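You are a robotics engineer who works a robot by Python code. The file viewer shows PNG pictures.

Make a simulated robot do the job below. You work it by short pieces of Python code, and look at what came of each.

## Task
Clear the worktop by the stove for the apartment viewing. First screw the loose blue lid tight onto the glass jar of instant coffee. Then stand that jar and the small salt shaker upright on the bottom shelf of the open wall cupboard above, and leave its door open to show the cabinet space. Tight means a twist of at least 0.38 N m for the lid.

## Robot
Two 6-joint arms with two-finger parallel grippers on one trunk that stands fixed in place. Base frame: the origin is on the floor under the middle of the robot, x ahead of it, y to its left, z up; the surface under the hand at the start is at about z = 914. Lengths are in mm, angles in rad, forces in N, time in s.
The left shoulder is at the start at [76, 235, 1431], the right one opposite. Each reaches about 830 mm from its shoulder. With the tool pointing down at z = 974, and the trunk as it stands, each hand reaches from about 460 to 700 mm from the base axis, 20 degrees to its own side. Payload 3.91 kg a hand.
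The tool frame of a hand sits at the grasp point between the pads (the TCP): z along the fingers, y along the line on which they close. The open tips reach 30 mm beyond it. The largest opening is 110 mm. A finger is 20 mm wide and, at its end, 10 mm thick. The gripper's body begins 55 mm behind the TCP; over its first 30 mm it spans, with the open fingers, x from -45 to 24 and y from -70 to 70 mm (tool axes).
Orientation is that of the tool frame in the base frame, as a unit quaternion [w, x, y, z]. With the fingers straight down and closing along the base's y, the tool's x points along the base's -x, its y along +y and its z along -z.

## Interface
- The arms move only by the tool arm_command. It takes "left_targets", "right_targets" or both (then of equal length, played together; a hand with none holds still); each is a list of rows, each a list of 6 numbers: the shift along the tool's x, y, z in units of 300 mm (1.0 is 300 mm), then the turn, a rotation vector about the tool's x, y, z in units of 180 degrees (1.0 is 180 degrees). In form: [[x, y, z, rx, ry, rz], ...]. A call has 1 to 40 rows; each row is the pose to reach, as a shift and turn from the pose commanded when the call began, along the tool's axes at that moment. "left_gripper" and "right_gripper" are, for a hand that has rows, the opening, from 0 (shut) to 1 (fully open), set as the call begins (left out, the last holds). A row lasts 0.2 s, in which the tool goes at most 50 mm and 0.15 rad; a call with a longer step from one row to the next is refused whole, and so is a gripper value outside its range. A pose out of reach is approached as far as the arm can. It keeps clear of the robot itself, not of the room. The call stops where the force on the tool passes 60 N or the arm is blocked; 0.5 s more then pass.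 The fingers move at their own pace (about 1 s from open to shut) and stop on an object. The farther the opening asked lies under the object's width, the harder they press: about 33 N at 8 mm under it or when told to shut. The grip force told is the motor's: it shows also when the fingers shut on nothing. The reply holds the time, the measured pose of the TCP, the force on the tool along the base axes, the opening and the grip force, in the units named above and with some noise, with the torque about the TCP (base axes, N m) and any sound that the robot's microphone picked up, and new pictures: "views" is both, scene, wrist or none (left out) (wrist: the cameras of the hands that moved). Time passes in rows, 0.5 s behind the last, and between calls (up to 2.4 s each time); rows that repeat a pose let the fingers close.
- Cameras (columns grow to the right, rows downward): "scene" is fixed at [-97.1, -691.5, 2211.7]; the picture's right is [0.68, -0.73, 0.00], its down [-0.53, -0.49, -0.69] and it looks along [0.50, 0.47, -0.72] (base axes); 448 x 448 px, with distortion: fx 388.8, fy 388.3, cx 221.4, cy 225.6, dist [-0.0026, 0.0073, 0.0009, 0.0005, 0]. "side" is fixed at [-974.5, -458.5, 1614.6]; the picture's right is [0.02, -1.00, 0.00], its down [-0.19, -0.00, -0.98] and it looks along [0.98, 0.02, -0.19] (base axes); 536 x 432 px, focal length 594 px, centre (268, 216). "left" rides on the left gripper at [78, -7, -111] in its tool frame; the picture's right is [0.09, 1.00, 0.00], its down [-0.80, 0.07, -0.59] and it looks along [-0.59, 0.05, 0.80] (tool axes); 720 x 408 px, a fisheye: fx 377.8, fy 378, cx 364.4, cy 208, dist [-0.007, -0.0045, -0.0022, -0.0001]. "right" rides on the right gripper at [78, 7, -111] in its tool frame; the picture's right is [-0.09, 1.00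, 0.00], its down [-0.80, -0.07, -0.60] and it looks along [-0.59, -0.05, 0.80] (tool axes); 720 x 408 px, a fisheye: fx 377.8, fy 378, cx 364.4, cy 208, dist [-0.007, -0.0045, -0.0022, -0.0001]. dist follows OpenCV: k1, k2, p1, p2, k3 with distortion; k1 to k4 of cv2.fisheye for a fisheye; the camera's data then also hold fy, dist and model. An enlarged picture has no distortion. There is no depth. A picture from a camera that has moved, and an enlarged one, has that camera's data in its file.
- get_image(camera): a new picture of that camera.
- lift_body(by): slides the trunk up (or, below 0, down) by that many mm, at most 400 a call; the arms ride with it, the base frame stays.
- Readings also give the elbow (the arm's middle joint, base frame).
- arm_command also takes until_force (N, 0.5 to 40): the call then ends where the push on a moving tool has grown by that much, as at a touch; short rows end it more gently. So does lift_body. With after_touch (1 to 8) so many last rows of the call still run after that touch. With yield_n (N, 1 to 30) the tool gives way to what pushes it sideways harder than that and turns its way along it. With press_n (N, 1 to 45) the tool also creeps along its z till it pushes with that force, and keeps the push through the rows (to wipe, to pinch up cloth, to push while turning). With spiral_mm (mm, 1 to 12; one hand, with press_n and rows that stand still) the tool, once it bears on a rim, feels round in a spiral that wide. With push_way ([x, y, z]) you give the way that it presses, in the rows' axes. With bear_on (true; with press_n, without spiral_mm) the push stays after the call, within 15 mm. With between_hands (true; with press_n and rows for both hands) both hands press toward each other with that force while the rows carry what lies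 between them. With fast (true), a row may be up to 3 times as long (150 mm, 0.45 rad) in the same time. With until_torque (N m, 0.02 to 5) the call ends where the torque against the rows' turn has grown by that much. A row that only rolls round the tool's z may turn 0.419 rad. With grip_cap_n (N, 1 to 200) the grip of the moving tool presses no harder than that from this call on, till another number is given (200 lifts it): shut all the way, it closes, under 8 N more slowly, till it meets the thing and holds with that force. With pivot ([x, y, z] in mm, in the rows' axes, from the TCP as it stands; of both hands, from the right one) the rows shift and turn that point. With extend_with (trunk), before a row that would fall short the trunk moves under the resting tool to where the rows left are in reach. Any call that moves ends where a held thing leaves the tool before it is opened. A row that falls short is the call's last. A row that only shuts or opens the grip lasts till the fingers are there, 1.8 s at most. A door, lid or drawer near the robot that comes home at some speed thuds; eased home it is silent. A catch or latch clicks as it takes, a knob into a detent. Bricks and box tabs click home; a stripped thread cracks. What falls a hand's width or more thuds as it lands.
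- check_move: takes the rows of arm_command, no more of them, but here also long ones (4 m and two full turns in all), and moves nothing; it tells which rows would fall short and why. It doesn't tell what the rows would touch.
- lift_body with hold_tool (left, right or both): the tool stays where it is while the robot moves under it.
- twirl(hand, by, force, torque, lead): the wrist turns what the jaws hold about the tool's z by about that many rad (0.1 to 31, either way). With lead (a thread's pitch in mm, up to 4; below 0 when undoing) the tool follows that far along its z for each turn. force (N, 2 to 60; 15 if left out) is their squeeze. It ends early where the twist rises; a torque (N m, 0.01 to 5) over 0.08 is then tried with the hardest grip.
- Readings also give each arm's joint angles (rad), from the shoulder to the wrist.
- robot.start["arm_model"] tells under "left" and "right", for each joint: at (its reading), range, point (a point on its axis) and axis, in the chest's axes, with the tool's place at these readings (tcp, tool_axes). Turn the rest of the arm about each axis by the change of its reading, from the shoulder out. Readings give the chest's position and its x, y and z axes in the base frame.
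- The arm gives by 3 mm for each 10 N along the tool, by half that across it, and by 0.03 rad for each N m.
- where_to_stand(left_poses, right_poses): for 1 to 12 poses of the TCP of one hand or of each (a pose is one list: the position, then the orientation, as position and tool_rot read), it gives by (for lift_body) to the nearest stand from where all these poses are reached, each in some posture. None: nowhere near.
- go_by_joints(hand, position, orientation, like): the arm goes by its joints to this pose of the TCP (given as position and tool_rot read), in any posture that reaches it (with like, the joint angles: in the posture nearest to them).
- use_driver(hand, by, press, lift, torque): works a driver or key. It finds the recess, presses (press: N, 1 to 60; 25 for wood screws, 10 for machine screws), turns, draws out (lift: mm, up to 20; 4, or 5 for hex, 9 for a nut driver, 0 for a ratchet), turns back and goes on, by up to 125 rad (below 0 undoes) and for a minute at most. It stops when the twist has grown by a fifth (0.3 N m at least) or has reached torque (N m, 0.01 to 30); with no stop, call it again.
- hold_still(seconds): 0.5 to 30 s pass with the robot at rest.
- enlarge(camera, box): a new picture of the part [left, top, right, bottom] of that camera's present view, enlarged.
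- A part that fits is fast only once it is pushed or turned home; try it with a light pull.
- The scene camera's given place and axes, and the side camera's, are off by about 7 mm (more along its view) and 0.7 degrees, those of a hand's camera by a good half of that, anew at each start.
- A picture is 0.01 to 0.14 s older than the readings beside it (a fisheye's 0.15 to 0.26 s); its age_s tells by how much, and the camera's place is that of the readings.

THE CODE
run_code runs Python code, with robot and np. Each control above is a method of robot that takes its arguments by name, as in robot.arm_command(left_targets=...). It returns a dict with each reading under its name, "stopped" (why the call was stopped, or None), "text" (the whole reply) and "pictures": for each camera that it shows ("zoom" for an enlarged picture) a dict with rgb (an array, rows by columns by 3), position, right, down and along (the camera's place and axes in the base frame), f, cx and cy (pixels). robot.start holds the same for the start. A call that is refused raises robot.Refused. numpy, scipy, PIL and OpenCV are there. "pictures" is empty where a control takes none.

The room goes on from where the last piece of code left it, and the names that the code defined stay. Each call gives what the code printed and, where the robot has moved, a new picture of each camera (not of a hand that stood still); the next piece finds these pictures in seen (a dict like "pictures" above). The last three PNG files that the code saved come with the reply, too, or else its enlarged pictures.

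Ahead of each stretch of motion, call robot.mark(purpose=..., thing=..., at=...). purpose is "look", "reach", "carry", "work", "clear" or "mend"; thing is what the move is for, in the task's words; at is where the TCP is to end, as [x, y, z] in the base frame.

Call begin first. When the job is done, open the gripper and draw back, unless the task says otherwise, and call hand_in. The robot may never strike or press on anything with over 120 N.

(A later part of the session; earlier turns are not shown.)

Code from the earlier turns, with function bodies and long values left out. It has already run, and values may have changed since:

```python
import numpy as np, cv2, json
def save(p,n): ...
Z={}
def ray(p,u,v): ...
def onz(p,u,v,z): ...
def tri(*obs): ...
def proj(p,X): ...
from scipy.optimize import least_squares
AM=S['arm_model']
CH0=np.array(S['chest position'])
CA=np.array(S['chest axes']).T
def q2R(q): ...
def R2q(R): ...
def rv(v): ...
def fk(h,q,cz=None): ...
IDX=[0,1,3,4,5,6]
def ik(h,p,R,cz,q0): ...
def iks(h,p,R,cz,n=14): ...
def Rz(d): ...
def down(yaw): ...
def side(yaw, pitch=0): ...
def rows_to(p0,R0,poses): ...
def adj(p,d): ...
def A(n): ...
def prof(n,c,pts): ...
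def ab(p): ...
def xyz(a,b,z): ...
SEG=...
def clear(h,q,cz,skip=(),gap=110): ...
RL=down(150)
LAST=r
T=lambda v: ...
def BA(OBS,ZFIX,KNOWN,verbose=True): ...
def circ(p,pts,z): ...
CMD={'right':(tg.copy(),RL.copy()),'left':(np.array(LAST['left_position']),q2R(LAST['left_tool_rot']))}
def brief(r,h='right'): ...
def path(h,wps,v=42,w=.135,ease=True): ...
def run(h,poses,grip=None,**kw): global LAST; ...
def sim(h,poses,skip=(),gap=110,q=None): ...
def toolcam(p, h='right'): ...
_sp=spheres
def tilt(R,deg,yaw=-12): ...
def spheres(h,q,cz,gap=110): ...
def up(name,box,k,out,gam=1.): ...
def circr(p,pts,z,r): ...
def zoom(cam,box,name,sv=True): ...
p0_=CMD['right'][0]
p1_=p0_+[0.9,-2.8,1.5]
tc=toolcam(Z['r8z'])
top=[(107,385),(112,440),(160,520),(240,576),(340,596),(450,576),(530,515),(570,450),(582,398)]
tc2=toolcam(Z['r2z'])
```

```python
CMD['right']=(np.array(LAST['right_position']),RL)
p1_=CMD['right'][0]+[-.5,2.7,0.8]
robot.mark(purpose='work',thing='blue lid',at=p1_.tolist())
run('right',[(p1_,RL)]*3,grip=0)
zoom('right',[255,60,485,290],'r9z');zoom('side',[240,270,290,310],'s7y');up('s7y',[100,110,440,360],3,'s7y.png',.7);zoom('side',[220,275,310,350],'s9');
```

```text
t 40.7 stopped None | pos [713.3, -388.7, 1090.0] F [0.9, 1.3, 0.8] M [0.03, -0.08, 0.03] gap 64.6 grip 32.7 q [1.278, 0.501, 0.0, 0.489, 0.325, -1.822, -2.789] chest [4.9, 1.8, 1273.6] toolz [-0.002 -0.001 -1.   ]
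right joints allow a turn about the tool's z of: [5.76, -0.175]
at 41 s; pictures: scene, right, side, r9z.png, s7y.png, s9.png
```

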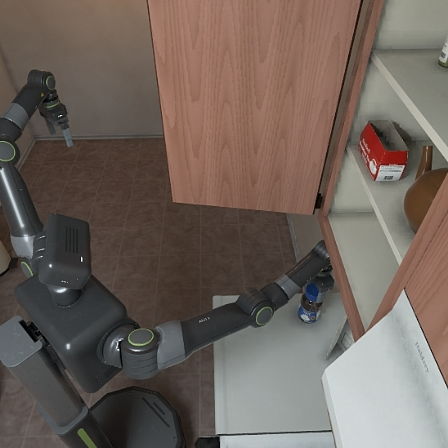

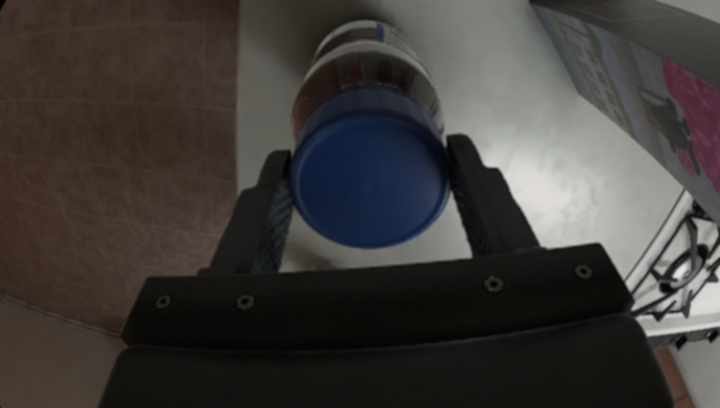

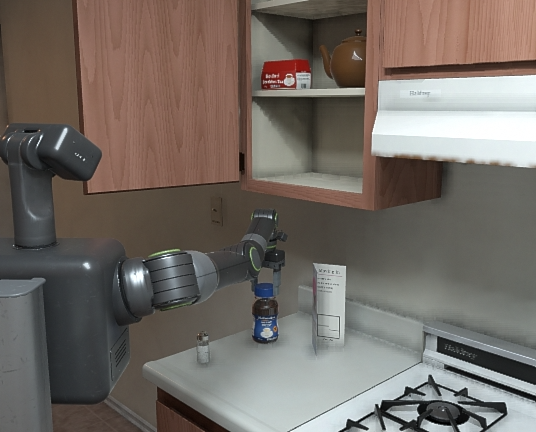

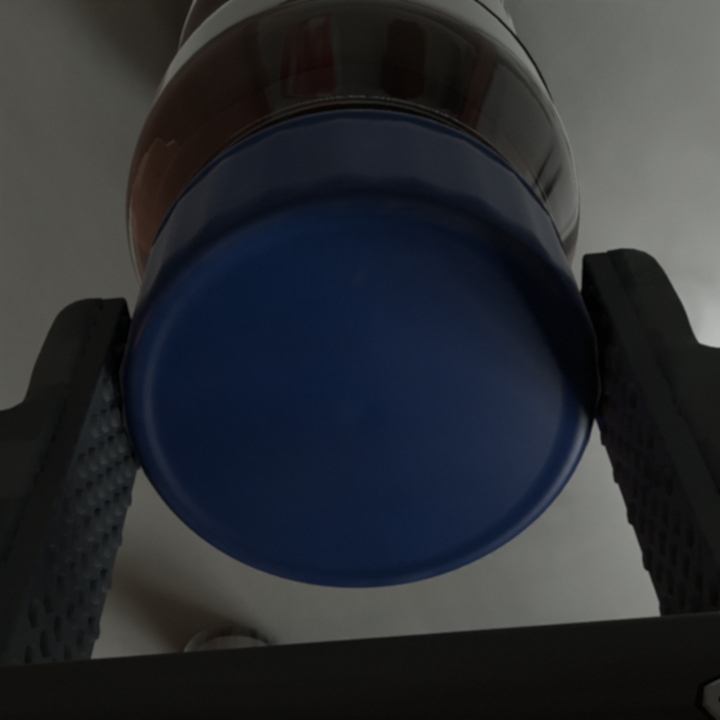

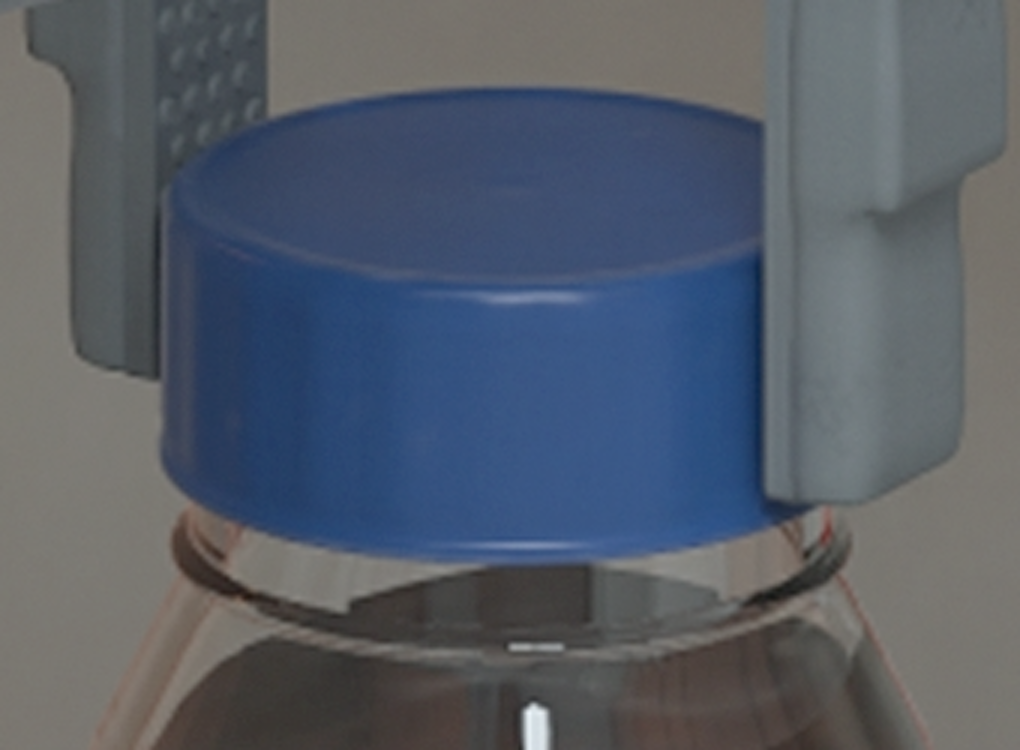

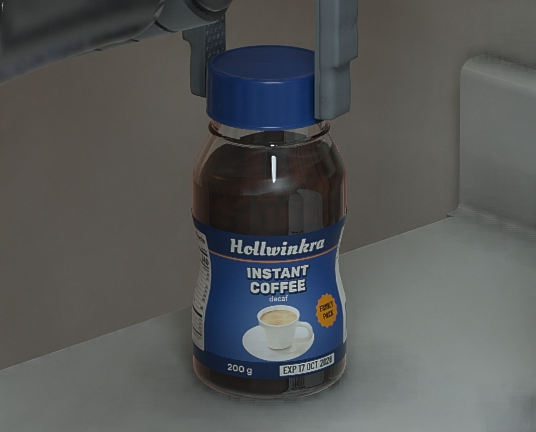

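```python
def roll(n,step,**kw):
    global LAST
    r=robot.arm_command(right_targets=[[0,0,0,0,0,step*(i+1)/np.pi] for i in range(n)],**kw);LAST=r
    CMD['right']=(np.array(r['right_position']),q2R(r['right_tool_rot']));brief(r);return r
robot.mark(purpose='work',thing='blue lid',at=[713.5,-388.5,1087])
roll(15,.26,press_n=12,until_torque=0.2)
zoom('side',[240,270,290,310],'s7y');up('s7y',[100,110,440,360],3,'s7y.png',.7);zoom('side',[220,275,310,350],'s10');
```

```text
t 44.2 stopped None | pos [711.5, -388.6, 1089.1] F [-2.2, -0.3, 11.5] M [0.08, 0.13, 0.07] gap 64.6 grip 32.8 q [1.276, 0.499, 0.0, 0.475, 0.325, -1.805, 1.112] chest [2.9, 1.7, 1273.4] toolz [ 0.004 -0.001 -1.   ]
right joints allow a turn about the tool's z of: [1.745, -4.014]
at 44 s; pictures: scene, right, side, s7y.png, s10.png
```

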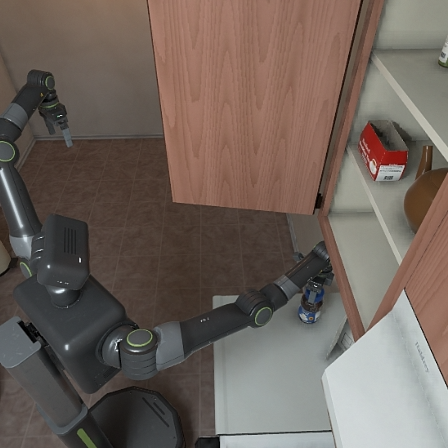

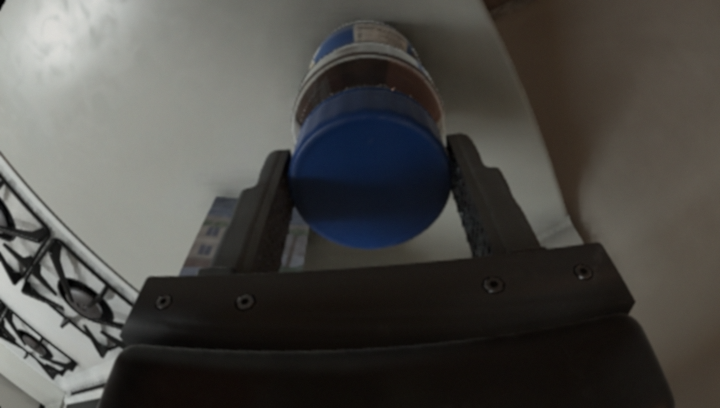

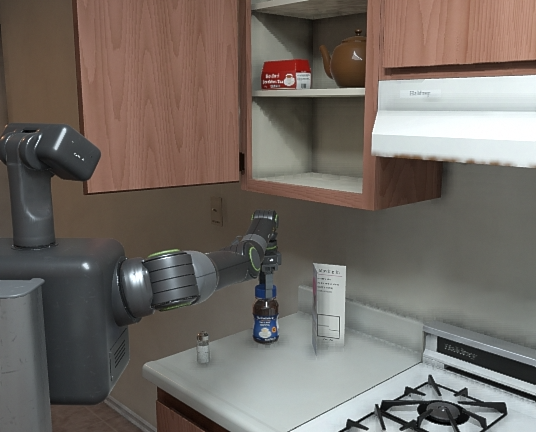

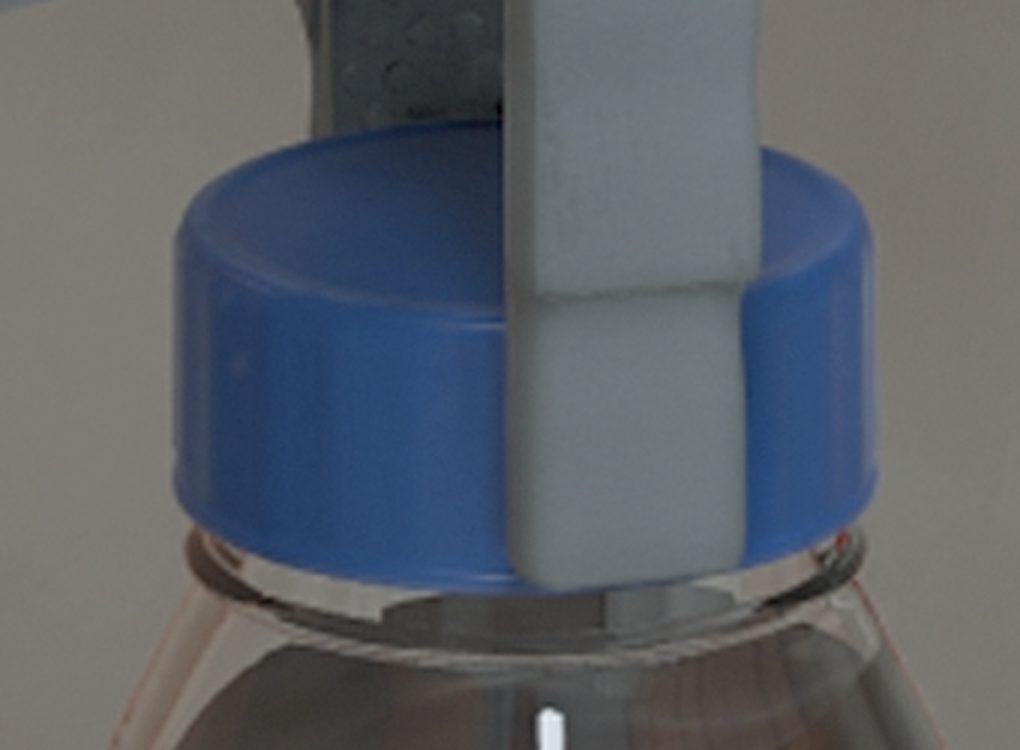

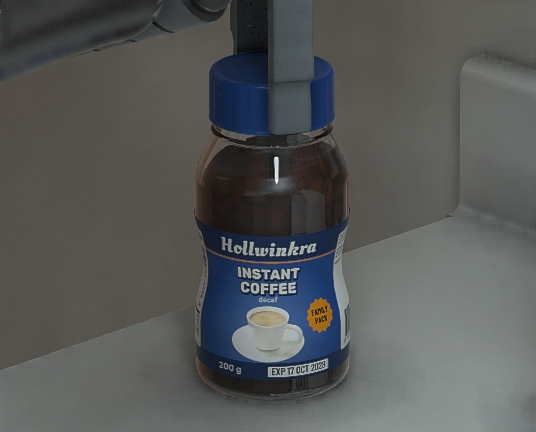

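```python
def roll2(angles,**kw):
    global LAST
    r=robot.arm_command(right_targets=[[0,0,0,0,0,float(a)/np.pi] for a in angles],**kw);LAST=r
    CMD['right']=(np.array(r['right_position']),q2R(r['right_tool_rot']));brief(r);return r
roll2(np.r_[0.03,0.08,np.linspace(.2,1.72,13)],press_n=34,until_torque=0.55)
zoom('side',[240,270,290,310],'s7y');up('s7y',[100,110,440,360],3,'s7y.png',.7);zoom('side',[220,275,310,350],'s11');
```

```text
t 48.9 stopped None | pos [711.5, -386.9, 1089.1] F [0.0, 0.7, 33.8] M [0.17, 0.23, 0.36] gap 64.6 grip 33.0 q [1.29, 0.496, 0.0, 0.433, 0.319, -1.772, 2.81] chest [0.1, 4.4, 1273.3] toolz [ 0.012 -0.003 -1.   ]
right joints allow a turn about the tool's z of: [0.175, -5.76]
at 49 s; pictures: scene, right, side, s7y.png, s11.png
```

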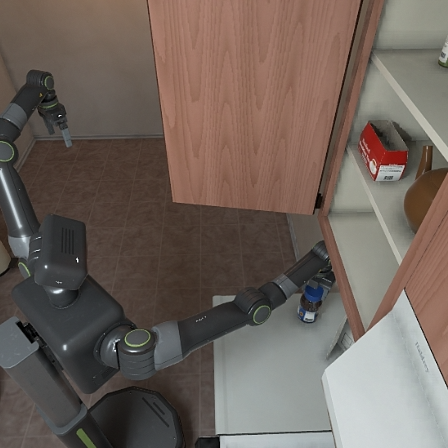

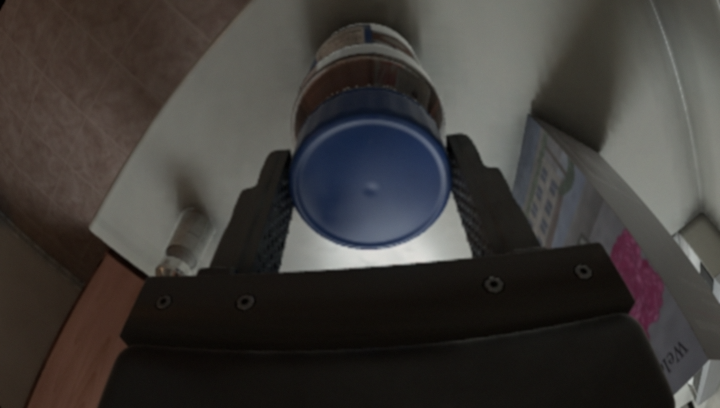

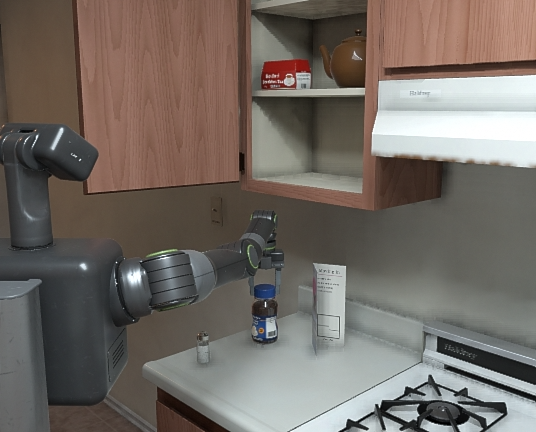

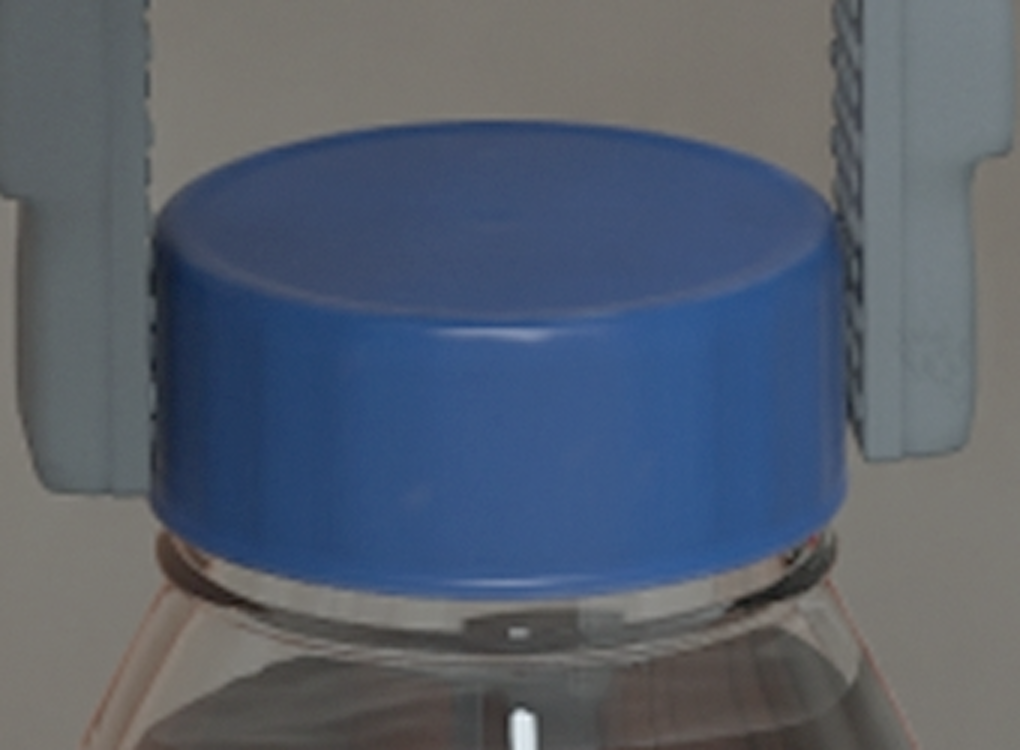

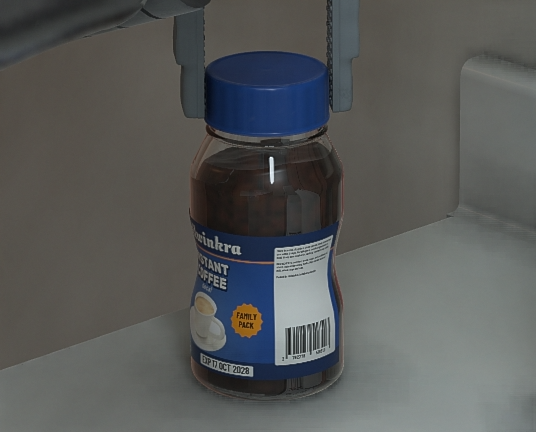

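```python
import itertools,time
def margin(h,q):
    rg=np.array(AM[h]['range']); i=[0,1,3,4,5]; return float(min((q-rg[:,0])[i].min(),(rg[:,1]-q)[i].min()))
t0=time.time()
print(iks('left',[450,-100,1000],side(-70,0),1350))
print(iks('left',[480,50,1050],down(0),1350))
print(iks('right',[450,-100,1040],side(30,10),1350))
print(iks('right',[450,-100,1110],down(0),1400))
print(time.time()-t0)
```

```text
[]
[]
[array([-0.296, -0.279,  0.   ,  2.121, -2.313,  0.847, -1.065]), array([-0.296, -0.279,  0.   ,  2.12 ,  0.828, -0.847,  2.077])]
[]
2.389636278152466
at 49 s; pictures: none, as the robot has not moved
```

```python
def Rod(a,t):
    K=np.array([[0,-a[2],a[1]],[a[2],0,-a[0]],[-a[1],a[0],0]]);return np.eye(3)+np.sin(t)*K+(1-np.cos(t))*K@K
MP={h:(np.array(AM[h]['point']),[np.array(a)/max(np.linalg.norm(a),1e-9) for a in AM[h]['axis']],np.array(AM[h]['at']),np.array(AM[h]['tcp']),np.array(AM[h]['tool_axes']).T) for h in AM}
def fk(h,q,cz=None):
    Pn,Ax,at,tcp,TA=MP[h];R=np.eye(3);t=np.zeros(3);pts=[]
    for i in range(7):
        p=Pn[i];pts.append(R@p+t)
        if i!=2: Ri=Rod(Ax[i],q[i]-at[i]);t=t+R@(p-Ri@p);R=R@Ri
    c=np.array([CH0[0],CH0[1],cz]);return CA@(R@tcp+t)+c,CA@R@TA,np.array(pts)@CA.T+c
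def ik5(h,p,z,cz,x0):
    def f(x):
        q=np.zeros(7);q[[0,1,3,4,5]]=x;t,R,_=fk(h,q,cz);return np.r_[t-p,200*(R[:,2]-z)]
    r=least_squares(f,x0,method='lm',max_nfev=150);q=np.zeros(7);q[[0,1,3,4,5]]=(r.x+np.pi)%(2*np.pi)-np.pi
    rg=np.array(AM[h]['range']);i=[0,1,3,5];m=float(min((q-rg[:,0])[i].min(),(rg[:,1]-q)[i].min()))
    return q,(m if np.linalg.norm(r.fun)<1 else -9)
t0=time.time()
cz=1273
for x,y in [(450,-100),(500,-100),(550,-100),(450,-50),(550,-50),(450,0),(550,0),(600,0),(500,60),(580,60)]:
  for zb in (800,925,1000):
    mRt=ik5('right',np.array([x,y,zb+175]),[0,0,-1],cz,[.3,.1,1.5,0,-1.7])[1]
    mLt=ik5('left',np.array([x,y,zb+175]),[0,0,-1],cz,[-.3*-1,.1,1.5,0,-1.7])[1]
    mLs=max((round(ik5('left',np.array([x,y,zb+80]),side(yw,0)[:,2],cz,[.3,.1,1.5,0,-.7])[1],2),yw) for yw in(-100,-75,-50))
    mRs=max((round(ik5('right',np.array([x,y,zb+80]),side(yw,0)[:,2],cz,[.3,.1,1.5,0,-.7])[1],2),yw) for yw in(20,45,70))
    print(x,y,zb,'D:',round(mRt,2),mLs,' B:',round(mLt,2),mRs)
print(time.time()-t0)
```

```text
450 -100 800 D: -0.31 (0.17, -100)  B: -0.42 (0.51, 70)
450 -100 925 D: -0.71 (0.09, -100)  B: -0.36 (0.56, 70)
450 -100 1000 D: -0.9 (0.06, -100)  B: -0.55 (0.43, 70)
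500 -100 800 D: -0.27 (0.22, -100)  B: -0.24 (0.53, 70)
500 -100 925 D: -0.61 (0.17, -100)  B: -0.31 (0.58, 70)
500 -100 1000 D: -0.76 (0.16, -100)  B: -0.46 (0.59, 70)
550 -100 800 D: -0.18 (0.18, -75)  B: -0.1 (0.54, 70)
550 -100 925 D: -0.48 (0.24, -100)  B: -0.2 (0.59, 70)
550 -100 1000 D: -0.61 (0.23, -100)  B: -0.31 (0.63, 70)
450 -50 800 D: -0.21 (0.26, -100)  B: -0.37 (0.38, 70)
450 -50 925 D: -0.61 (0.21, -100)  B: -0.42 (0.38, 70)
450 -50 1000 D: -0.83 (0.2, -100)  B: -0.64 (0.41, 70)
550 -50 800 D: -0.14 (0.3, -100)  B: -0.05 (0.44, 70)
550 -50 925 D: -0.44 (0.33, -100)  B: -0.29 (0.45, 70)
550 -50 1000 D: -0.57 (0.33, -100)  B: -0.42 (0.48, 70)
450 0 800 D: -0.27 (0.35, -100)  B: -0.27 (0.26, 70)
450 0 925 D: -0.51 (0.34, -100)  B: -0.51 (0.2, 70)
450 0 1000 D: -0.74 (0.35, -100)  B: -0.74 (0.18, 70)
550 0 800 D: -0.08 (0.39, -100)  B: -0.08 (0.34, 70)
550 0 925 D: -0.37 (0.39, -100)  B: -0.37 (0.32, 70)
550 0 1000 D: -0.5 (0.41, -100)  B: -0.5 (0.33, 70)
600 0 800 D: 0.04 (0.39, -75)  B: 0.04 (0.37, 70)
600 0 925 D: -0.23 (0.4, -100)  B: -0.23 (0.37, 70)
600 0 1000 D: -0.34 (0.42, -100)  B: -0.34 (0.38, 70)
500 60 800 D: -0.2 (0.45, -75)  B: -0.22 (0.17, 70)
500 60 925 D: -0.38 (0.48, -75)  B: -0.56 (0.09, 70)
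500 60 1000 D: -0.53 (0.51, -75)  B: -0.72 (0.05, 70)
580 60 800 D: 0.0 (0.49, -75)  B: -0.08 (0.25, 70)
580 60 925 D: -0.19 (0.51, -75)  B: -0.36 (0.21, 70)
580 60 1000 D: -0.3 (0.54, -75)  B: -0.48 (0.2, 70)
2.1607766151428223
at 49 s; pictures: none, as the robot has not moved
```

```python
def sideb(yaw,pitch): return side(yaw,pitch)@rv([0,0,np.pi])   # camera below
zoom('scene',[20,60,100,160],'cL');zoom('side',[215,190,315,300],'sR')
SEG['jar']=((777,229),(777,229.1),914,1080,41)
def spheres(h,q,cz,gap=110):
    o=_sp(h,q,cz,gap); k=0;out=[];t,R,_=fk(h,q,cz)
    for c,r_,n in o:
        if n=='fore': r_=[52,50,48,45,42,40,38,36][k];k+=1
        if n=='wrist': r_=36
        if n=='cam': c=t+R@[88,7 if h=='right' else -7,-125];r_=28
        out.append((c,r_,n))
    return out
q0=[.4,.4,0,1.5,0,-.7,.4]
for cz in (1273,1350,1425):
    for nm,p,R,sk in [('pre',[610,-378,1055],sideb(-5,24),()),('jar',[712,-387,1011],sideb(-5,22),('jar',)),('cupJ',xyz(870,150,1500),sideb(-25,22),()),('preJ',xyz(690,90,1520),sideb(-25,22),()),
      ('shk',[551,-225,960],sideb(-5,35),('shaker',)),('cupS',xyz(850,30,1450),sideb(-35,35),()),('preS',xyz(710,20,1470),sideb(-35,35),())]:
        q,e=ik('right',np.array(p,float),R,cz,q0);print(cz,nm,q[IDX].round(2),round(e,1),clear('right',q,cz,sk,90)[:3])
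```

```text
1273 pre [ 0.25  0.59  1.93  0.28 -1.02  0.39] 0.0 [(-13, 'stove', 'upper'), (22, 'counter', 'upper'), (46, 'jar', 'finger')]
1273 jar [ 0.45  0.46  1.46  0.26 -0.73  0.21] 0.0 [(28, 'counter', 'upper'), (43, 'stove', 'upper'), (80, 'lf1', 'body')]
1273 cupJ [ 1.5   0.79  1.02  0.21 -1.44  0.16] 0.0 [(36, 'shelf2', 'wrist'), (44, 'cupbot', 'cam'), (49, 'cupL', 'finger')]
1273 preJ [ 1.37  0.95  1.79  0.44 -2.01  0.42] 12.3 [(97, 'shelf2', 'body'), (104, 'door', 'finger'), (105, 'cupbot', 'finger')]
1273 shk [ 0.11 -0.06  2.03 -0.15 -1.19  0.08] 0.0 [(18, 'counter', 'cam'), (112, 'stove', 'upper'), (132, 'jar', 'finger')]
1273 cupS [ 1.34  1.    1.23  0.34 -1.78  0.26] 0.0 [(31, 'cupbot', 'finger'), (55, 'shelf2', 'wrist'), (60, 'cupR', 'body')]
1273 preS [ 1.18  1.22  1.8   0.73 -2.01  0.63] 28.7 [(42, 'cupbot', 'finger'), (66, 'cupR', 'finger'), (101, 'hood', 'fore')]
1350 pre [ 0.17  0.48  1.79  0.21 -0.81  0.31] 0.0 [(37, 'stove', 'upper'), (46, 'jar', 'finger'), (73, 'counter', 'upper')]
1350 jar [ 0.42  0.4   1.27  0.25 -0.51  0.15] 0.0 [(34, 'counter', 'cam'), (80, 'lf1', 'body'), (81, 'lf2', 'finger')]
1350 cupJ [ 1.26  0.81  1.23  0.26 -1.42  0.27] 0.0 [(36, 'shelf2', 'wrist'), (44, 'cupbot', 'cam'), (49, 'cupL', 'finger')]
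1350 preJ [ 1.16  0.98  1.96  0.48 -2.01  0.57] 0.6 [(100, 'shelf2', 'body'), (104, 'door', 'finger'), (107, 'cupbot', 'finger')]
1350 shk [ 0.03 -0.07  1.84 -0.15 -0.92  0.09] 0.0 [(18, 'counter', 'cam'), (125, 'stove', 'upper'), (132, 'jar', 'finger')]
1350 cupS [ 1.08  1.05  1.41  0.46 -1.7   0.41] 0.0 [(31, 'cupbot', 'finger'), (55, 'shelf2', 'wrist'), (60, 'cupR', 'body')]
1350 preS [ 0.98  1.23  1.94  0.75 -2.01  0.77] 8.1 [(49, 'cupbot', 'finger'), (72, 'cupR', 'finger'), (81, 'hood', 'fore')]
1425 pre [ 0.13  0.39  1.6   0.18 -0.58  0.24] 0.0 [(46, 'jar', 'finger'), (83, 'counter', 'cam'), (92, 'lf1', 'finger')]
1425 jar [ 0.43  0.34  1.    0.32 -0.26  0.02] 0.0 [(34, 'counter', 'cam'), (80, 'lf1', 'body'), (81, 'lf2', 'finger')]
1425 cupJ [ 1.06  0.81  1.35  0.28 -1.36  0.35] 0.0 [(36, 'shelf2', 'wrist'), (44, 'cupbot', 'cam'), (49, 'cupL', 'finger')]
1425 preJ [ 0.92  1.01  2.1   0.49 -1.9   0.7 ] 0.0 [(100, 'shelf2', 'body'), (104, 'door', 'finger'), (108, 'cupbot', 'finger')]
1425 shk [ 0.01 -0.06  1.6  -0.18 -0.66  0.14] 0.0 [(18, 'counter', 'cam'), (132, 'jar', 'finger'), (155, 'stove', 'upper')]
1425 cupS [ 0.85  1.07  1.52  0.5  -1.59  0.54] 0.0 [(31, 'cupbot', 'finger'), (55, 'shelf2', 'wrist'), (60, 'cupR', 'body')]
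1425 preS [ 0.75  1.25  2.05  0.73 -1.91  0.9 ] 0.0 [(53, 'cupbot', 'finger'), (54, 'hood', 'fore'), (74, 'cupR', 'finger')]
at 49 s; pictures: cL.png, sR.png
```

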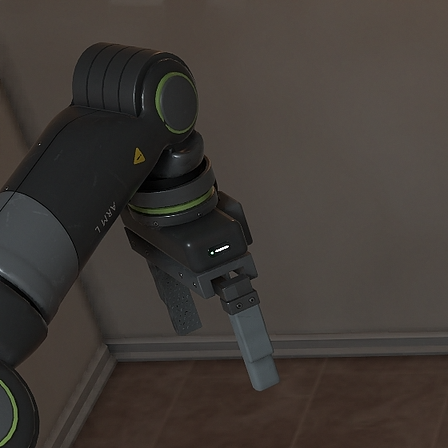

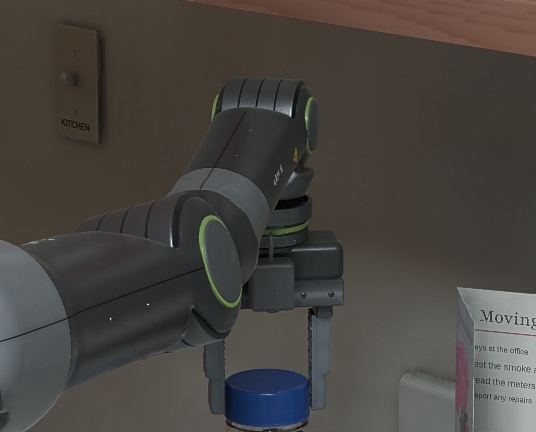

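```python
p=A('c4z');R4=tilt(RL,19.5);p4=np.array([662.9,-381.1,1122.5])
print(proj(p,[p4+R4@v for v in ([78,7,-111],[88,7,-125],[0,0,-190])]))
cz=1410;res=[]
def jarR(t,d): return rv(np.radians(t)*np.cross([0,0,1],Rz(d)@[1,0,0]))
for x,y,z,t,d,yw in itertools.product((440,500,560),(-180,-120,-60),(1040,1100),(20,30,38),(100,125,150),(0,25)):
    RJ=jarR(t,d);pr=np.array([x,y,z],float);ax=RJ[:,2]
    ql,mL=ik5('left',pr+79*ax,-ax,cz,[.3,.1,1.5,0,-1.4])
    if mL<0.0: continue
    qr,mR=ik5('right',pr,(RJ@sideb(yw,22))[:,2],cz,[.1,-.1,1.7,0,-.7])
    res.append((round(min(mL,mR),2),x,y,z,t,d,yw,round(mL,2),round(mR,2),ql[[0,1,3,4,5]].round(2),qr[[0,1,3,4,5]].round(2)))
res.sort(key=lambda a:-a[0])
for a in res[:40]: print(a)
```

```text
[[319.805  48.712]
 [335.999  29.228]
 [161.411  31.804]]
(0.06, 560, -120, 1040, 38, 100, 25, 0.06, 0.09, array([ 0.59, -0.34,  1.46,  0.34, -1.72]), array([ 0.01, -0.31,  1.8 , -0.05, -0.71]))
(0.05, 560, -120, 1100, 38, 100, 25, 0.06, 0.05, array([ 0.68, -0.34,  1.54,  0.37, -1.85]), array([ 0.06, -0.35,  1.96, -0.09, -0.91]))
(0.02, 560, -120, 1100, 30, 100, 25, 0.02, 0.1, array([ 0.75, -0.38,  1.48,  0.23, -1.92]), array([ 0.07, -0.3 ,  1.96,  0.01, -0.95]))
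(0.01, 560, -120, 1040, 30, 100, 25, 0.01, 0.13, array([ 0.66, -0.39,  1.4 ,  0.19, -1.78]), array([ 0.02, -0.27,  1.81,  0.06, -0.75]))
(-0.0, 560, -60, 1040, 20, 100, 25, 0.06, -0.0, array([ 0.69, -0.34,  1.44,  0.1 , -1.94]), array([ 0.02, -0.4 ,  1.75,  0.08, -0.71]))
(-0.05, 560, -120, 1040, 30, 100, 0, 0.01, -0.05, array([ 0.66, -0.39,  1.4 ,  0.19, -1.78]), array([-0.05, -0.45,  1.66, -0.84, -0.3 ]))
(-0.05, 560, -120, 1040, 38, 100, 0, 0.06, -0.05, array([ 0.59, -0.34,  1.46,  0.34, -1.72]), array([-0.05, -0.45,  1.63, -1.13, -0.26]))
(-0.05, 560, -60, 1040, 30, 100, 25, 0.13, -0.05, array([ 0.61, -0.27,  1.52,  0.3 , -1.87]), array([ 0.01, -0.45,  1.74, -0.07, -0.67]))
(-0.09, 560, -60, 1040, 38, 100, 25, 0.19, -0.09, array([ 0.55, -0.21,  1.55,  0.47, -1.79]), array([-0.  , -0.49,  1.73, -0.18, -0.63]))
(-0.12, 560, -60, 1100, 30, 100, 25, 0.0, -0.12, array([ 0.71, -0.25,  1.59,  0.35, -2.  ]), array([ 0.05, -0.52,  1.89, -0.13, -0.86]))
(-0.13, 560, -120, 1100, 30, 100, 0, 0.02, -0.13, array([ 0.75, -0.38,  1.48,  0.23, -1.92]), array([-0.04, -0.53,  1.83, -0.6 , -0.44]))
(-0.14, 560, -120, 1100, 38, 100, 0, 0.06, -0.14, array([ 0.68, -0.34,  1.54,  0.37, -1.85]), array([-0.05, -0.54,  1.8 , -0.73, -0.36]))
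(-0.16, 560, -60, 1100, 38, 100, 25, 0.09, -0.16, array([ 0.65, -0.2 ,  1.63,  0.52, -1.91]), array([ 0.04, -0.57,  1.88, -0.23, -0.81]))
(-0.19, 560, -60, 1040, 20, 100, 0, 0.06, -0.19, array([ 0.69, -0.34,  1.44,  0.1 , -1.94]), array([-0.05, -0.59,  1.6 , -0.9 , -0.3 ]))
(-0.19, 560, -60, 1040, 30, 100, 0, 0.13, -0.19, array([ 0.61, -0.27,  1.52,  0.3 , -1.87]), array([-0.05, -0.59,  1.56, -1.3 , -0.25]))
(-0.19, 560, -60, 1040, 38, 100, 0, 0.19, -0.19, array([ 0.55, -0.21,  1.55,  0.47, -1.79]), array([-0.05, -0.59,  1.52, -1.68, -0.24]))
(-0.2, 500, -60, 1040, 30, 100, 25, 0.0, -0.2, array([ 0.45, -0.4 ,  1.75,  0.15, -1.99]), array([-0.22, -0.6 ,  1.9 ,  0.07, -0.67]))
(-0.25, 500, -60, 1040, 38, 100, 25, 0.08, -0.25, array([ 0.39, -0.32,  1.79,  0.36, -1.91]), array([-0.23, -0.65,  1.88, -0.01, -0.6 ]))
(-0.31, 560, -60, 1100, 30, 100, 0, 0.0, -0.31, array([ 0.71, -0.25,  1.59,  0.35, -2.  ]), array([-0.06, -0.71,  1.73, -0.87, -0.31]))
(-0.31, 560, -60, 1100, 38, 100, 0, 0.09, -0.31, array([ 0.65, -0.2 ,  1.63,  0.52, -1.91]), array([-0.07, -0.71,  1.7 , -1.12, -0.25]))
(-0.34, 500, -60, 1040, 38, 100, 0, 0.08, -0.34, array([ 0.39, -0.32,  1.79,  0.36, -1.91]), array([-0.3 , -0.74,  1.66,  0.44,  0.06]))
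(-0.35, 500, -60, 1040, 30, 100, 0, 0.0, -0.35, array([ 0.45, -0.4 ,  1.75,  0.15, -1.99]), array([-0.31, -0.75,  1.7 , -0.74, -0.05]))
at 49 s; pictures: none, as the robot has not moved
```

```python
res=[]
for x,y,z,t,d in itertools.product((580,630,680,720),(-150,-100,-50,0),(1000,1050,1100),(0,15,25,33),(95,115,135)):
    if t==0 and d!=95: continue
    RJ=jarR(t,d);pr=np.array([x,y,z],float);ax=RJ[:,2]
    ql,mL=ik5('left',pr+79*ax,-ax,cz,[.3,.1,1.5,0,-1.4])
    if mL<0.12 or ql[3]<.7: continue
    for yw in (20,35,50):
        qr,mR=ik5('right',pr,(RJ@sideb(yw,22))[:,2],cz,[.1,-.1,1.7,0,-.7])
        res.append((round(min(mL,mR),2),x,y,z,t,d,yw,round(mL,2),round(mR,2),ql[[0,1,3,4,5]].round(2),qr[[0,1,3,4,5]].round(2)))
res.sort(key=lambda a:-a[0])
for t in (0,15,25,33):
  for z in (1000,1050,1100):
    for a in [a for a in res if a[4]==t and a[3]==z][:4]: print(a)
```

```text
(0.16, 630, 0, 1000, 0, 95, 35, 0.16, 0.16, array([ 0.99, -0.24,  0.84, -0.03, -1.78]), array([ 0.31, -0.24,  1.27,  0.62, -0.59]))
(0.16, 630, 0, 1000, 0, 95, 50, 0.16, 0.27, array([ 0.99, -0.24,  0.84, -0.03, -1.78]), array([ 0.39, -0.14,  1.17,  0.93, -0.8 ]))
(0.06, 630, 0, 1000, 0, 95, 20, 0.16, 0.06, array([ 0.99, -0.24,  0.84, -0.03, -1.78]), array([ 0.26, -0.35,  1.28,  0.13, -0.41]))
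(0.27, 680, 0, 1000, 15, 115, 50, 0.28, 0.27, array([ 0.97, -0.12,  0.84,  0.22, -1.59]), array([ 0.54, -0.13,  1.  ,  0.75, -0.69]))
(0.23, 680, 0, 1000, 15, 135, 50, 0.23, 0.28, array([ 0.91, -0.17,  0.95,  0.1 , -1.59]), array([ 0.53, -0.12,  0.97,  0.94, -0.63]))
(0.21, 630, 0, 1000, 15, 95, 50, 0.24, 0.21, array([ 0.86, -0.15,  1.04,  0.23, -1.76]), array([ 0.39, -0.19,  1.26,  0.54, -0.87]))
(0.21, 630, 0, 1000, 15, 115, 50, 0.21, 0.21, array([ 0.79, -0.19,  1.17,  0.13, -1.75]), array([ 0.37, -0.19,  1.25,  0.64, -0.79]))
(0.29, 720, 0, 1050, 15, 135, 50, 0.29, 0.31, array([ 1.11, -0.11,  0.73,  0.19, -1.55]), array([ 0.66, -0.09,  0.93,  0.89, -0.67]))
(0.26, 680, 0, 1050, 15, 95, 50, 0.31, 0.26, array([ 1.1 , -0.08,  0.76,  0.34, -1.7 ]), array([ 0.57, -0.14,  1.18,  0.55, -0.91]))
(0.26, 680, 0, 1050, 15, 115, 50, 0.29, 0.26, array([ 1.01, -0.11,  0.94,  0.24, -1.72]), array([ 0.54, -0.14,  1.18,  0.62, -0.83]))
(0.24, 680, 0, 1050, 15, 135, 50, 0.24, 0.27, array([ 0.96, -0.16,  1.04,  0.12, -1.72]), array([ 0.52, -0.13,  1.16,  0.76, -0.75]))
(0.3, 720, 0, 1100, 15, 135, 50, 0.3, 0.31, array([ 1.16, -0.1 ,  0.81,  0.22, -1.67]), array([ 0.66, -0.09,  1.1 ,  0.74, -0.78]))
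(0.23, 680, -50, 1100, 15, 115, 35, 0.23, 0.26, array([ 1.14, -0.17,  0.87,  0.24, -1.75]), array([ 0.45, -0.15,  1.45,  0.35, -0.81]))
(0.23, 680, -50, 1100, 15, 115, 50, 0.23, 0.36, array([ 1.14, -0.17,  0.87,  0.24, -1.75]), array([ 0.54, -0.04,  1.37,  0.66, -0.99]))
(0.21, 720, 0, 1100, 15, 135, 35, 0.3, 0.21, array([ 1.16, -0.1 ,  0.81,  0.22, -1.67]), array([ 0.58, -0.19,  1.18,  0.41, -0.58]))
(0.29, 720, 0, 1000, 25, 135, 50, 0.29, 0.29, array([ 0.89, -0.11,  0.92,  0.23, -1.4 ]), array([ 0.67, -0.11,  0.74,  1.07, -0.49]))
(0.24, 630, -50, 1000, 25, 95, 50, 0.24, 0.27, array([ 0.84, -0.16,  1.02,  0.37, -1.65]), array([ 0.38, -0.13,  1.35,  0.42, -0.96]))
(0.24, 680, -50, 1000, 25, 115, 35, 0.24, 0.24, array([ 0.9 , -0.16,  0.92,  0.3 , -1.48]), array([ 0.41, -0.16,  1.16,  0.41, -0.48]))
(0.24, 680, -50, 1000, 25, 115, 50, 0.24, 0.33, array([ 0.9 , -0.16,  0.92,  0.3 , -1.48]), array([ 0.49, -0.08,  1.11,  0.65, -0.74]))
(0.31, 680, -50, 1050, 25, 95, 50, 0.31, 0.32, array([ 1.07, -0.1 ,  0.75,  0.48, -1.59]), array([ 0.55, -0.08,  1.27,  0.43, -1.01]))
(0.29, 720, -50, 1050, 25, 115, 50, 0.29, 0.36, array([ 1.1 , -0.11,  0.7 ,  0.39, -1.44]), array([ 0.63, -0.04,  1.06,  0.63, -0.79]))
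(0.29, 720, 0, 1050, 25, 135, 50, 0.3, 0.29, array([ 0.94, -0.1 ,  1.02,  0.24, -1.53]), array([ 0.63, -0.12,  0.97,  0.8 , -0.61]))
(0.28, 720, -50, 1050, 25, 115, 35, 0.29, 0.28, array([ 1.1 , -0.11,  0.7 ,  0.39, -1.44]), array([ 0.54, -0.13,  1.13,  0.34, -0.56]))
(0.31, 680, -50, 1100, 25, 95, 50, 0.31, 0.32, array([ 1.12, -0.08,  0.83,  0.5 , -1.7 ]), array([ 0.58, -0.08,  1.39,  0.4 , -1.15]))
(0.31, 720, -50, 1100, 25, 115, 50, 0.31, 0.36, array([ 1.14, -0.1 ,  0.79,  0.41, -1.56]), array([ 0.65, -0.04,  1.21,  0.55, -0.92]))
(0.28, 720, 0, 1100, 25, 135, 50, 0.31, 0.28, array([ 0.99, -0.09,  1.09,  0.26, -1.64]), array([ 0.64, -0.12,  1.13,  0.65, -0.74]))
(0.27, 720, -50, 1100, 25, 115, 35, 0.31, 0.27, array([ 1.14, -0.1 ,  0.79,  0.41, -1.56]), array([ 0.56, -0.13,  1.28,  0.27, -0.71]))
(0.31, 720, -50, 1000, 33, 115, 50, 0.31, 0.33, array([ 0.96, -0.09,  0.73,  0.49, -1.28]), array([ 0.62, -0.07,  0.92,  0.59, -0.63]))
(0.28, 720, 0, 1000, 33, 135, 50, 0.3, 0.28, array([ 0.78, -0.1 ,  1.08,  0.29, -1.33]), array([ 0.65, -0.12,  0.76,  1.04, -0.43]))
(0.27, 680, -50, 1000, 33, 115, 50, 0.27, 0.3, array([ 0.8 , -0.13,  1.03,  0.41, -1.42]), array([ 0.48, -0.11,  1.15,  0.49, -0.72]))
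(0.26, 720, -50, 1000, 33, 115, 35, 0.31, 0.26, array([ 0.96, -0.09,  0.73,  0.49, -1.28]), array([ 0.55, -0.14,  0.95,  0.33, -0.36]))
(0.32, 720, -50, 1050, 33, 115, 50, 0.32, 0.33, array([ 0.98, -0.08,  0.86,  0.49, -1.41]), array([ 0.62, -0.07,  1.1 ,  0.48, -0.78]))
(0.28, 680, -50, 1050, 33, 95, 50, 0.35, 0.28, array([ 1.01, -0.05,  0.81,  0.62, -1.55]), array([ 0.56, -0.12,  1.29,  0.27, -1.06]))
(0.27, 680, -50, 1050, 33, 115, 50, 0.27, 0.29, array([ 0.84, -0.13,  1.13,  0.42, -1.54]), array([ 0.49, -0.11,  1.3 ,  0.41, -0.87]))
(0.27, 720, 0, 1050, 33, 135, 50, 0.31, 0.27, array([ 0.82, -0.09,  1.17,  0.3 , -1.46]), array([ 0.61, -0.13,  0.99,  0.74, -0.56]))
(0.33, 720, -50, 1100, 33, 115, 50, 0.33, 0.33, array([ 1.03, -0.07,  0.95,  0.5 , -1.52]), array([ 0.64, -0.07,  1.24,  0.42, -0.92]))
(0.29, 680, -100, 1100, 33, 95, 35, 0.29, 0.3, array([ 1.11, -0.12,  0.78,  0.6 , -1.58]), array([ 0.48, -0.1 ,  1.52,  0.1 , -1.03]))
(0.29, 680, -100, 1100, 33, 95, 50, 0.29, 0.4, array([ 1.11, -0.12,  0.78,  0.6 , -1.58]), array([ 0.58, -0.  ,  1.44,  0.37, -1.22]))
(0.29, 680, -50, 1100, 33, 115, 50, 0.29, 0.29, array([ 0.9 , -0.11,  1.2 ,  0.44, -1.65]), array([ 0.52, -0.11,  1.43,  0.36, -1.01]))
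at 49 s; pictures: none, as the robot has not moved
```

```python
SEG['door']=((729,295),(299,365),1390,2200,15)
RJ=jarR(20,105);PM=np.array([670,-85,1090.]);RM=RJ@sideb(30,22);ax=RJ[:,2]
q,e=ik('right',PM,RM,cz,[.4,-.1,0,1.4,.3,-.8,-.5]);print(q,e,clear('right',q,cz,('jar',),81)[:3])
ql0=np.array(LAST['left_joint angles'])
for yw in (30,210,120,-60):
    RLf=RJ@down(yw)
    for dd in (79,135):
        print(yw,dd,[(s.round(2),clear('left',s,cz,('jar',))[:2]) for s in iks('left',PM+dd*ax,RLf,cz)])
print(ql0)
```

```text
[ 0.396 -0.134  0.     1.521  0.211 -0.822 -0.715] 2.8285166522277187e-13 [(53, 'shaker', 'cam'), (126, 'counter', 'cam'), (191, 'door', 'wrist')]
30 79 [(array([ 1.12, -0.2 ,  0.  ,  0.85, -2.83,  1.68, -2.14]), [(49, 'door', 'fore'), (220, 'shaker', 'finger')]), (array([ 1.12, -0.2 ,  0.  ,  0.85,  0.31, -1.68,  1.  ]), [(49, 'door', 'fore'), (220, 'shaker', 'finger')])]
30 135 [(array([ 1.14, -0.16,  0.  ,  0.98, -2.78,  1.84, -2.1 ]), [(20, 'door', 'cam'), (248, 'cupL', 'finger')]), (array([ 1.14, -0.16,  0.  ,  0.99,  0.36, -1.84,  1.04]), [(20, 'door', 'cam'), (248, 'cupL', 'finger')])]
210 79 [(array([ 1.12, -0.2 ,  0.  ,  0.85, -2.83,  1.68,  1.  ]), [(49, 'door', 'fore'), (220, 'shaker', 'finger')]), (array([ 1.12, -0.2 ,  0.  ,  0.85,  0.31, -1.68, -2.14]), [(49, 'door', 'fore'), (220, 'shaker', 'finger')])]
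210 135 [(array([ 1.14, -0.16,  0.  ,  0.98, -2.78,  1.84,  1.04]), [(27, 'door', 'fore'), (248, 'cupL', 'body')]), (array([ 1.14, -0.16,  0.  ,  0.99,  0.36, -1.84, -2.1 ]), [(27, 'door', 'fore'), (248, 'cupL', 'body')])]
120 79 [(array([ 1.12, -0.2 ,  0.  ,  0.85, -2.83,  1.68, -0.57]), [(49, 'door', 'fore'), (184, 'shaker', 'finger')]), (array([ 1.12, -0.2 ,  0.  ,  0.85,  0.31, -1.68,  2.57]), [(49, 'door', 'fore'), (184, 'shaker', 'finger')])]
120 135 [(array([ 1.14, -0.16,  0.  ,  0.98, -2.78,  1.84, -0.53]), [(27, 'door', 'fore'), (224, 'cupL', 'cam')]), (array([ 1.14, -0.16,  0.  ,  0.98,  0.36, -1.84,  2.61]), [(27, 'door', 'fore'), (224, 'cupL', 'cam')])]
-60 79 [(array([ 1.12, -0.2 ,  0.  ,  0.85, -2.83,  1.68,  2.57]), [(49, 'door', 'fore'), (184, 'shaker', 'finger')]), (array([ 1.11, -0.2 ,  0.  ,  0.85,  0.31, -1.68, -0.57]), [(49, 'door', 'fore'), (184, 'shaker', 'finger')])]
-60 135 [(array([ 1.14, -0.16,  0.  ,  0.98, -2.78,  1.84,  2.61]), [(27, 'door', 'fore'), (235, 'shaker', 'finger')]), (array([ 1.14, -0.16,  0.  ,  0.99,  0.36, -1.84, -0.53]), [(27, 'door', 'fore'), (235, 'shaker', 'finger')])]
[-0.243  2.536  0.     0.92  -0.614  1.876  2.712]
at 49 s; pictures: none, as the robot has not moved
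```

```python
RJ=jarR(27,98);PM=np.array([665,-75,1065.]);RM=RJ@sideb(30,22);ax=RJ[:,2]
q,e=ik('right',PM,RM,cz,[.4,-.1,0,1.4,.3,-.8,-.5]);print(q,e,clear('right',q,cz,('jar',),81)[:3])
RLf=RJ@down(210)
qg,e=ik('left',PM+79*ax,RLf,cz,[1.1,-.2,0,.9,-2.7,1.7,1]);print(qg,e)
qlp,e=ik('left',PM+135*ax,RLf,cz,qg);print(qlp,e)
for s in np.linspace(0,1,16):
    q=ql0+(qlp-ql0)*s;t,R,p=fk('left',q,cz);print(round(s,2),t.round(),R[:,2].round(2),'wrist',p[5].round(),clear('left',q,cz)[:2])
```

```text
[ 0.384 -0.192  0.     1.477  0.054 -0.813 -0.749] 5.546416918216446e-13 [(50, 'shaker', 'cam'), (114, 'counter', 'cam'), (202, 'door', 'wrist')]
[ 1.017 -0.144  0.     0.906 -2.692  1.637  0.945] 2.0807128020280315e-12
[ 1.035 -0.093  0.     1.047 -2.639  1.788  0.997] 2.620100177574494e-13
0.0 [ 394.  560. 1600.] [-0.  0. -1.] wrist [ 394.  560. 1790.] [(358, 'door', 'upper'), (660, 'counter', 'upper')]
0.07 [ 366.  615. 1564.] [ 0.03 -0.05 -1.  ] wrist [ 360.  625. 1754.] [(357, 'door', 'upper'), (659, 'counter', 'upper')]
0.13 [ 347.  658. 1514.] [ 0.06 -0.11 -0.99] wrist [ 335.  679. 1703.] [(355, 'door', 'upper'), (658, 'counter', 'upper')]
0.2 [ 338.  687. 1455.] [ 0.08 -0.17 -0.98] wrist [ 324.  719. 1641.] [(354, 'door', 'upper'), (657, 'counter', 'upper')]
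0.27 [ 342.  700. 1389.] [ 0.08 -0.23 -0.97] wrist [ 326.  745. 1573.] [(353, 'door', 'upper'), (656, 'counter', 'upper')]
0.33 [ 359.  698. 1322.] [ 0.09 -0.29 -0.95] wrist [ 343.  753. 1502.] [(351, 'door', 'upper'), (656, 'counter', 'upper')]
0.4 [ 387.  679. 1257.] [ 0.08 -0.35 -0.93] wrist [ 372.  745. 1435.] [(350, 'door', 'upper'), (655, 'counter', 'upper')]
0.47 [ 424.  645. 1199.] [ 0.07 -0.39 -0.92] wrist [ 411.  720. 1374.] [(349, 'door', 'upper'), (655, 'counter', 'upper')]
0.53 [ 468.  595. 1152.] [ 0.05 -0.43 -0.9 ] wrist [ 458.  677. 1323.] [(348, 'door', 'upper'), (652, 'counter', 'finger')]
0.6 [ 515.  532. 1116.] [ 0.03 -0.46 -0.89] wrist [ 508.  619. 1285.] [(346, 'door', 'upper'), (583, 'counter', 'finger')]
0.67 [ 561.  456. 1095.] [ 0.02 -0.48 -0.88] wrist [ 557.  547. 1262.] [(336, 'door', 'upper'), (511, 'counter', 'finger')]
0.73 [ 602.  371. 1088.] [ 0.01 -0.48 -0.88] wrist [ 601.  463. 1255.] [(313, 'door', 'upper'), (437, 'counter', 'finger')]
0.8 [ 635.  279. 1095.] [ 0.   -0.48 -0.88] wrist [ 635.  370. 1262.] [(279, 'door', 'upper'), (366, 'counter', 'finger')]
0.87 [ 657.  181. 1115.] [ 0.01 -0.47 -0.88] wrist [ 655.  271. 1283.] [(221, 'door', 'fore'), (304, 'counter', 'finger')]
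0.93 [ 665.   83. 1146.] [ 0.03 -0.46 -0.89] wrist [ 659.  171. 1315.] [(145, 'door', 'fore'), (261, 'counter', 'finger')]
1.0 [ 656.  -14. 1185.] [ 0.06 -0.45 -0.89] wrist [ 645.   71. 1355.] [(70, 'door', 'fore'), (249, 'counter', 'finger')]
at 49 s; pictures: none, as the robot has not moved
```

```python
JX=np.array([711.5,-387.5]);ja=ab([*JX,0])[0]
SEG['jar']=((ja[0],ja[1]),(ja[0],ja[1]+.1),914,1035,41);SEG['lid']=((ja[0],ja[1]),(ja[0],ja[1]+.1),1035,1082,33)
Rc=q2R(LAST['right_tool_rot']);yaw0=np.degrees(np.arctan2(Rc[1,0],Rc[0,0]));print(yaw0)
def ypr(y,p,r): return side(y,p)@rv([0,0,np.radians(r)])
wp1=[([690,-389,1098],ypr(yaw0-2,78,-5)),([650,-390,1102],ypr(3,61,-25)),([618,-385,1095],ypr(-2,49,-85)),([615,-379,1072],ypr(-5,40,-180))]
pp=path('right',wp1);print(len(pp));q=sim('right',pp)
print(robot.check_move(right_targets=rows_to(*CMD['right'],pp))['text'])
```

```text
8.719940775206885
24
[ 704. -388. 1093.] [ 1.16  0.52  0.74  0.39 -1.87  2.86] 0.0 [(17, 'lid', 'finger'), (33, 'jar', 'finger')]
[ 689. -389. 1098.] [ 1.01  0.56  1.05  0.5  -1.88  2.91] 0.0 [(18, 'lid', 'finger'), (39, 'jar', 'finger')]
[ 673. -390. 1100.] [ 0.9   0.59  1.26  0.56 -1.87  2.88] 0.0 [(19, 'lid', 'finger'), (43, 'jar', 'finger')]
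[ 658. -390. 1102.] [ 0.81  0.63  1.43  0.62 -1.82  2.85] 0.0 [(21, 'lid', 'finger'), (50, 'jar', 'finger')]
[ 648. -390. 1102.] [ 0.74  0.66  1.54  0.65 -1.75  2.79] 0.0 [(22, 'lid', 'finger'), (54, 'jar', 'finger')]
[ 641. -390. 1102.] [ 0.71  0.67  1.59  0.64 -1.74  2.67] 0.0 [(22, 'lid', 'finger'), (59, 'jar', 'finger')]
[ 635. -389. 1101.] [ 0.68  0.68  1.65  0.63 -1.73  2.55] 0.0 [(22, 'lid', 'finger'), (63, 'jar', 'finger')]
[ 629. -388. 1100.] [ 0.65  0.68  1.69  0.62 -1.71  2.43] 0.0 [(23, 'lid', 'finger'), (66, 'jar', 'finger')]
[ 625. -387. 1099.] [ 0.62  0.69  1.73  0.62 -1.68  2.31] 0.0 [(24, 'lid', 'finger'), (69, 'jar', 'finger')]
[ 621. -386. 1097.] [ 0.59  0.69  1.77  0.61 -1.65  2.18] 0.0 [(25, 'lid', 'finger'), (72, 'jar', 'finger')]
[ 619. -386. 1096.] [ 0.56  0.7   1.79  0.61 -1.61  2.05] 0.0 [(27, 'lid', 'finger'), (68, 'stove', 'upper')]
[ 618. -385. 1095.] [ 0.54  0.7   1.81  0.6  -1.58  1.92] 0.0 [(27, 'lid', 'finger'), (63, 'stove', 'upper')]
[ 617. -384. 1093.] [ 0.54  0.69  1.82  0.58 -1.58  1.78] 0.0 [(26, 'lid', 'finger'), (60, 'stove', 'upper')]
[ 617. -384. 1092.] [ 0.53  0.68  1.83  0.56 -1.58  1.64] 0.0 [(25, 'lid', 'finger'), (58, 'stove', 'upper')]
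[ 617. -383. 1090.] [ 0.52  0.68  1.84  0.53 -1.57  1.5 ] 0.0 [(23, 'lid', 'finger'), (55, 'stove', 'upper')]
[ 616. -382. 1088.] [ 0.51  0.67  1.85  0.51 -1.56  1.36] 0.0 [(23, 'lid', 'finger'), (52, 'stove', 'upper')]
[ 616. -382. 1086.] [ 0.5   0.66  1.86  0.5  -1.54  1.21] 0.0 [(25, 'lid', 'finger'), (49, 'stove', 'upper')]
[ 616. -381. 1084.] [ 0.49  0.66  1.86  0.48 -1.52  1.07] 0.0 [(28, 'lid', 'finger'), (45, 'stove', 'upper')]
[ 615. -381. 1082.] [ 0.48  0.65  1.87  0.47 -1.5   0.93] 0.0 [(33, 'lid', 'finger'), (42, 'stove', 'upper')]
[ 615. -380. 1080.] [ 0.46  0.65  1.88  0.46 -1.48  0.79] 0.0 [(38, 'stove', 'upper'), (40, 'lid', 'finger')]
[ 615. -380. 1077.] [ 0.45  0.65  1.88  0.46 -1.46  0.65] 0.0 [(35, 'stove', 'upper'), (46, 'lid', 'finger')]
[ 615. -379. 1075.] [ 0.44  0.65  1.88  0.45 -1.43  0.5 ] 0.0 [(31, 'stove', 'upper'), (53, 'lid', 'finger')]
[ 615. -379. 1073.] [ 0.43  0.65  1.88  0.45 -1.41  0.4 ] 0.0 [(29, 'stove', 'upper'), (55, 'jar', 'finger')]
[ 615. -379. 1072.] [ 0.42  0.65  1.88  0.45 -1.4   0.35] 0.0 [(28, 'stove', 'upper'), (55, 'counter', 'upper')]
every row is in reach
at 49 s; pictures: scene, side
```

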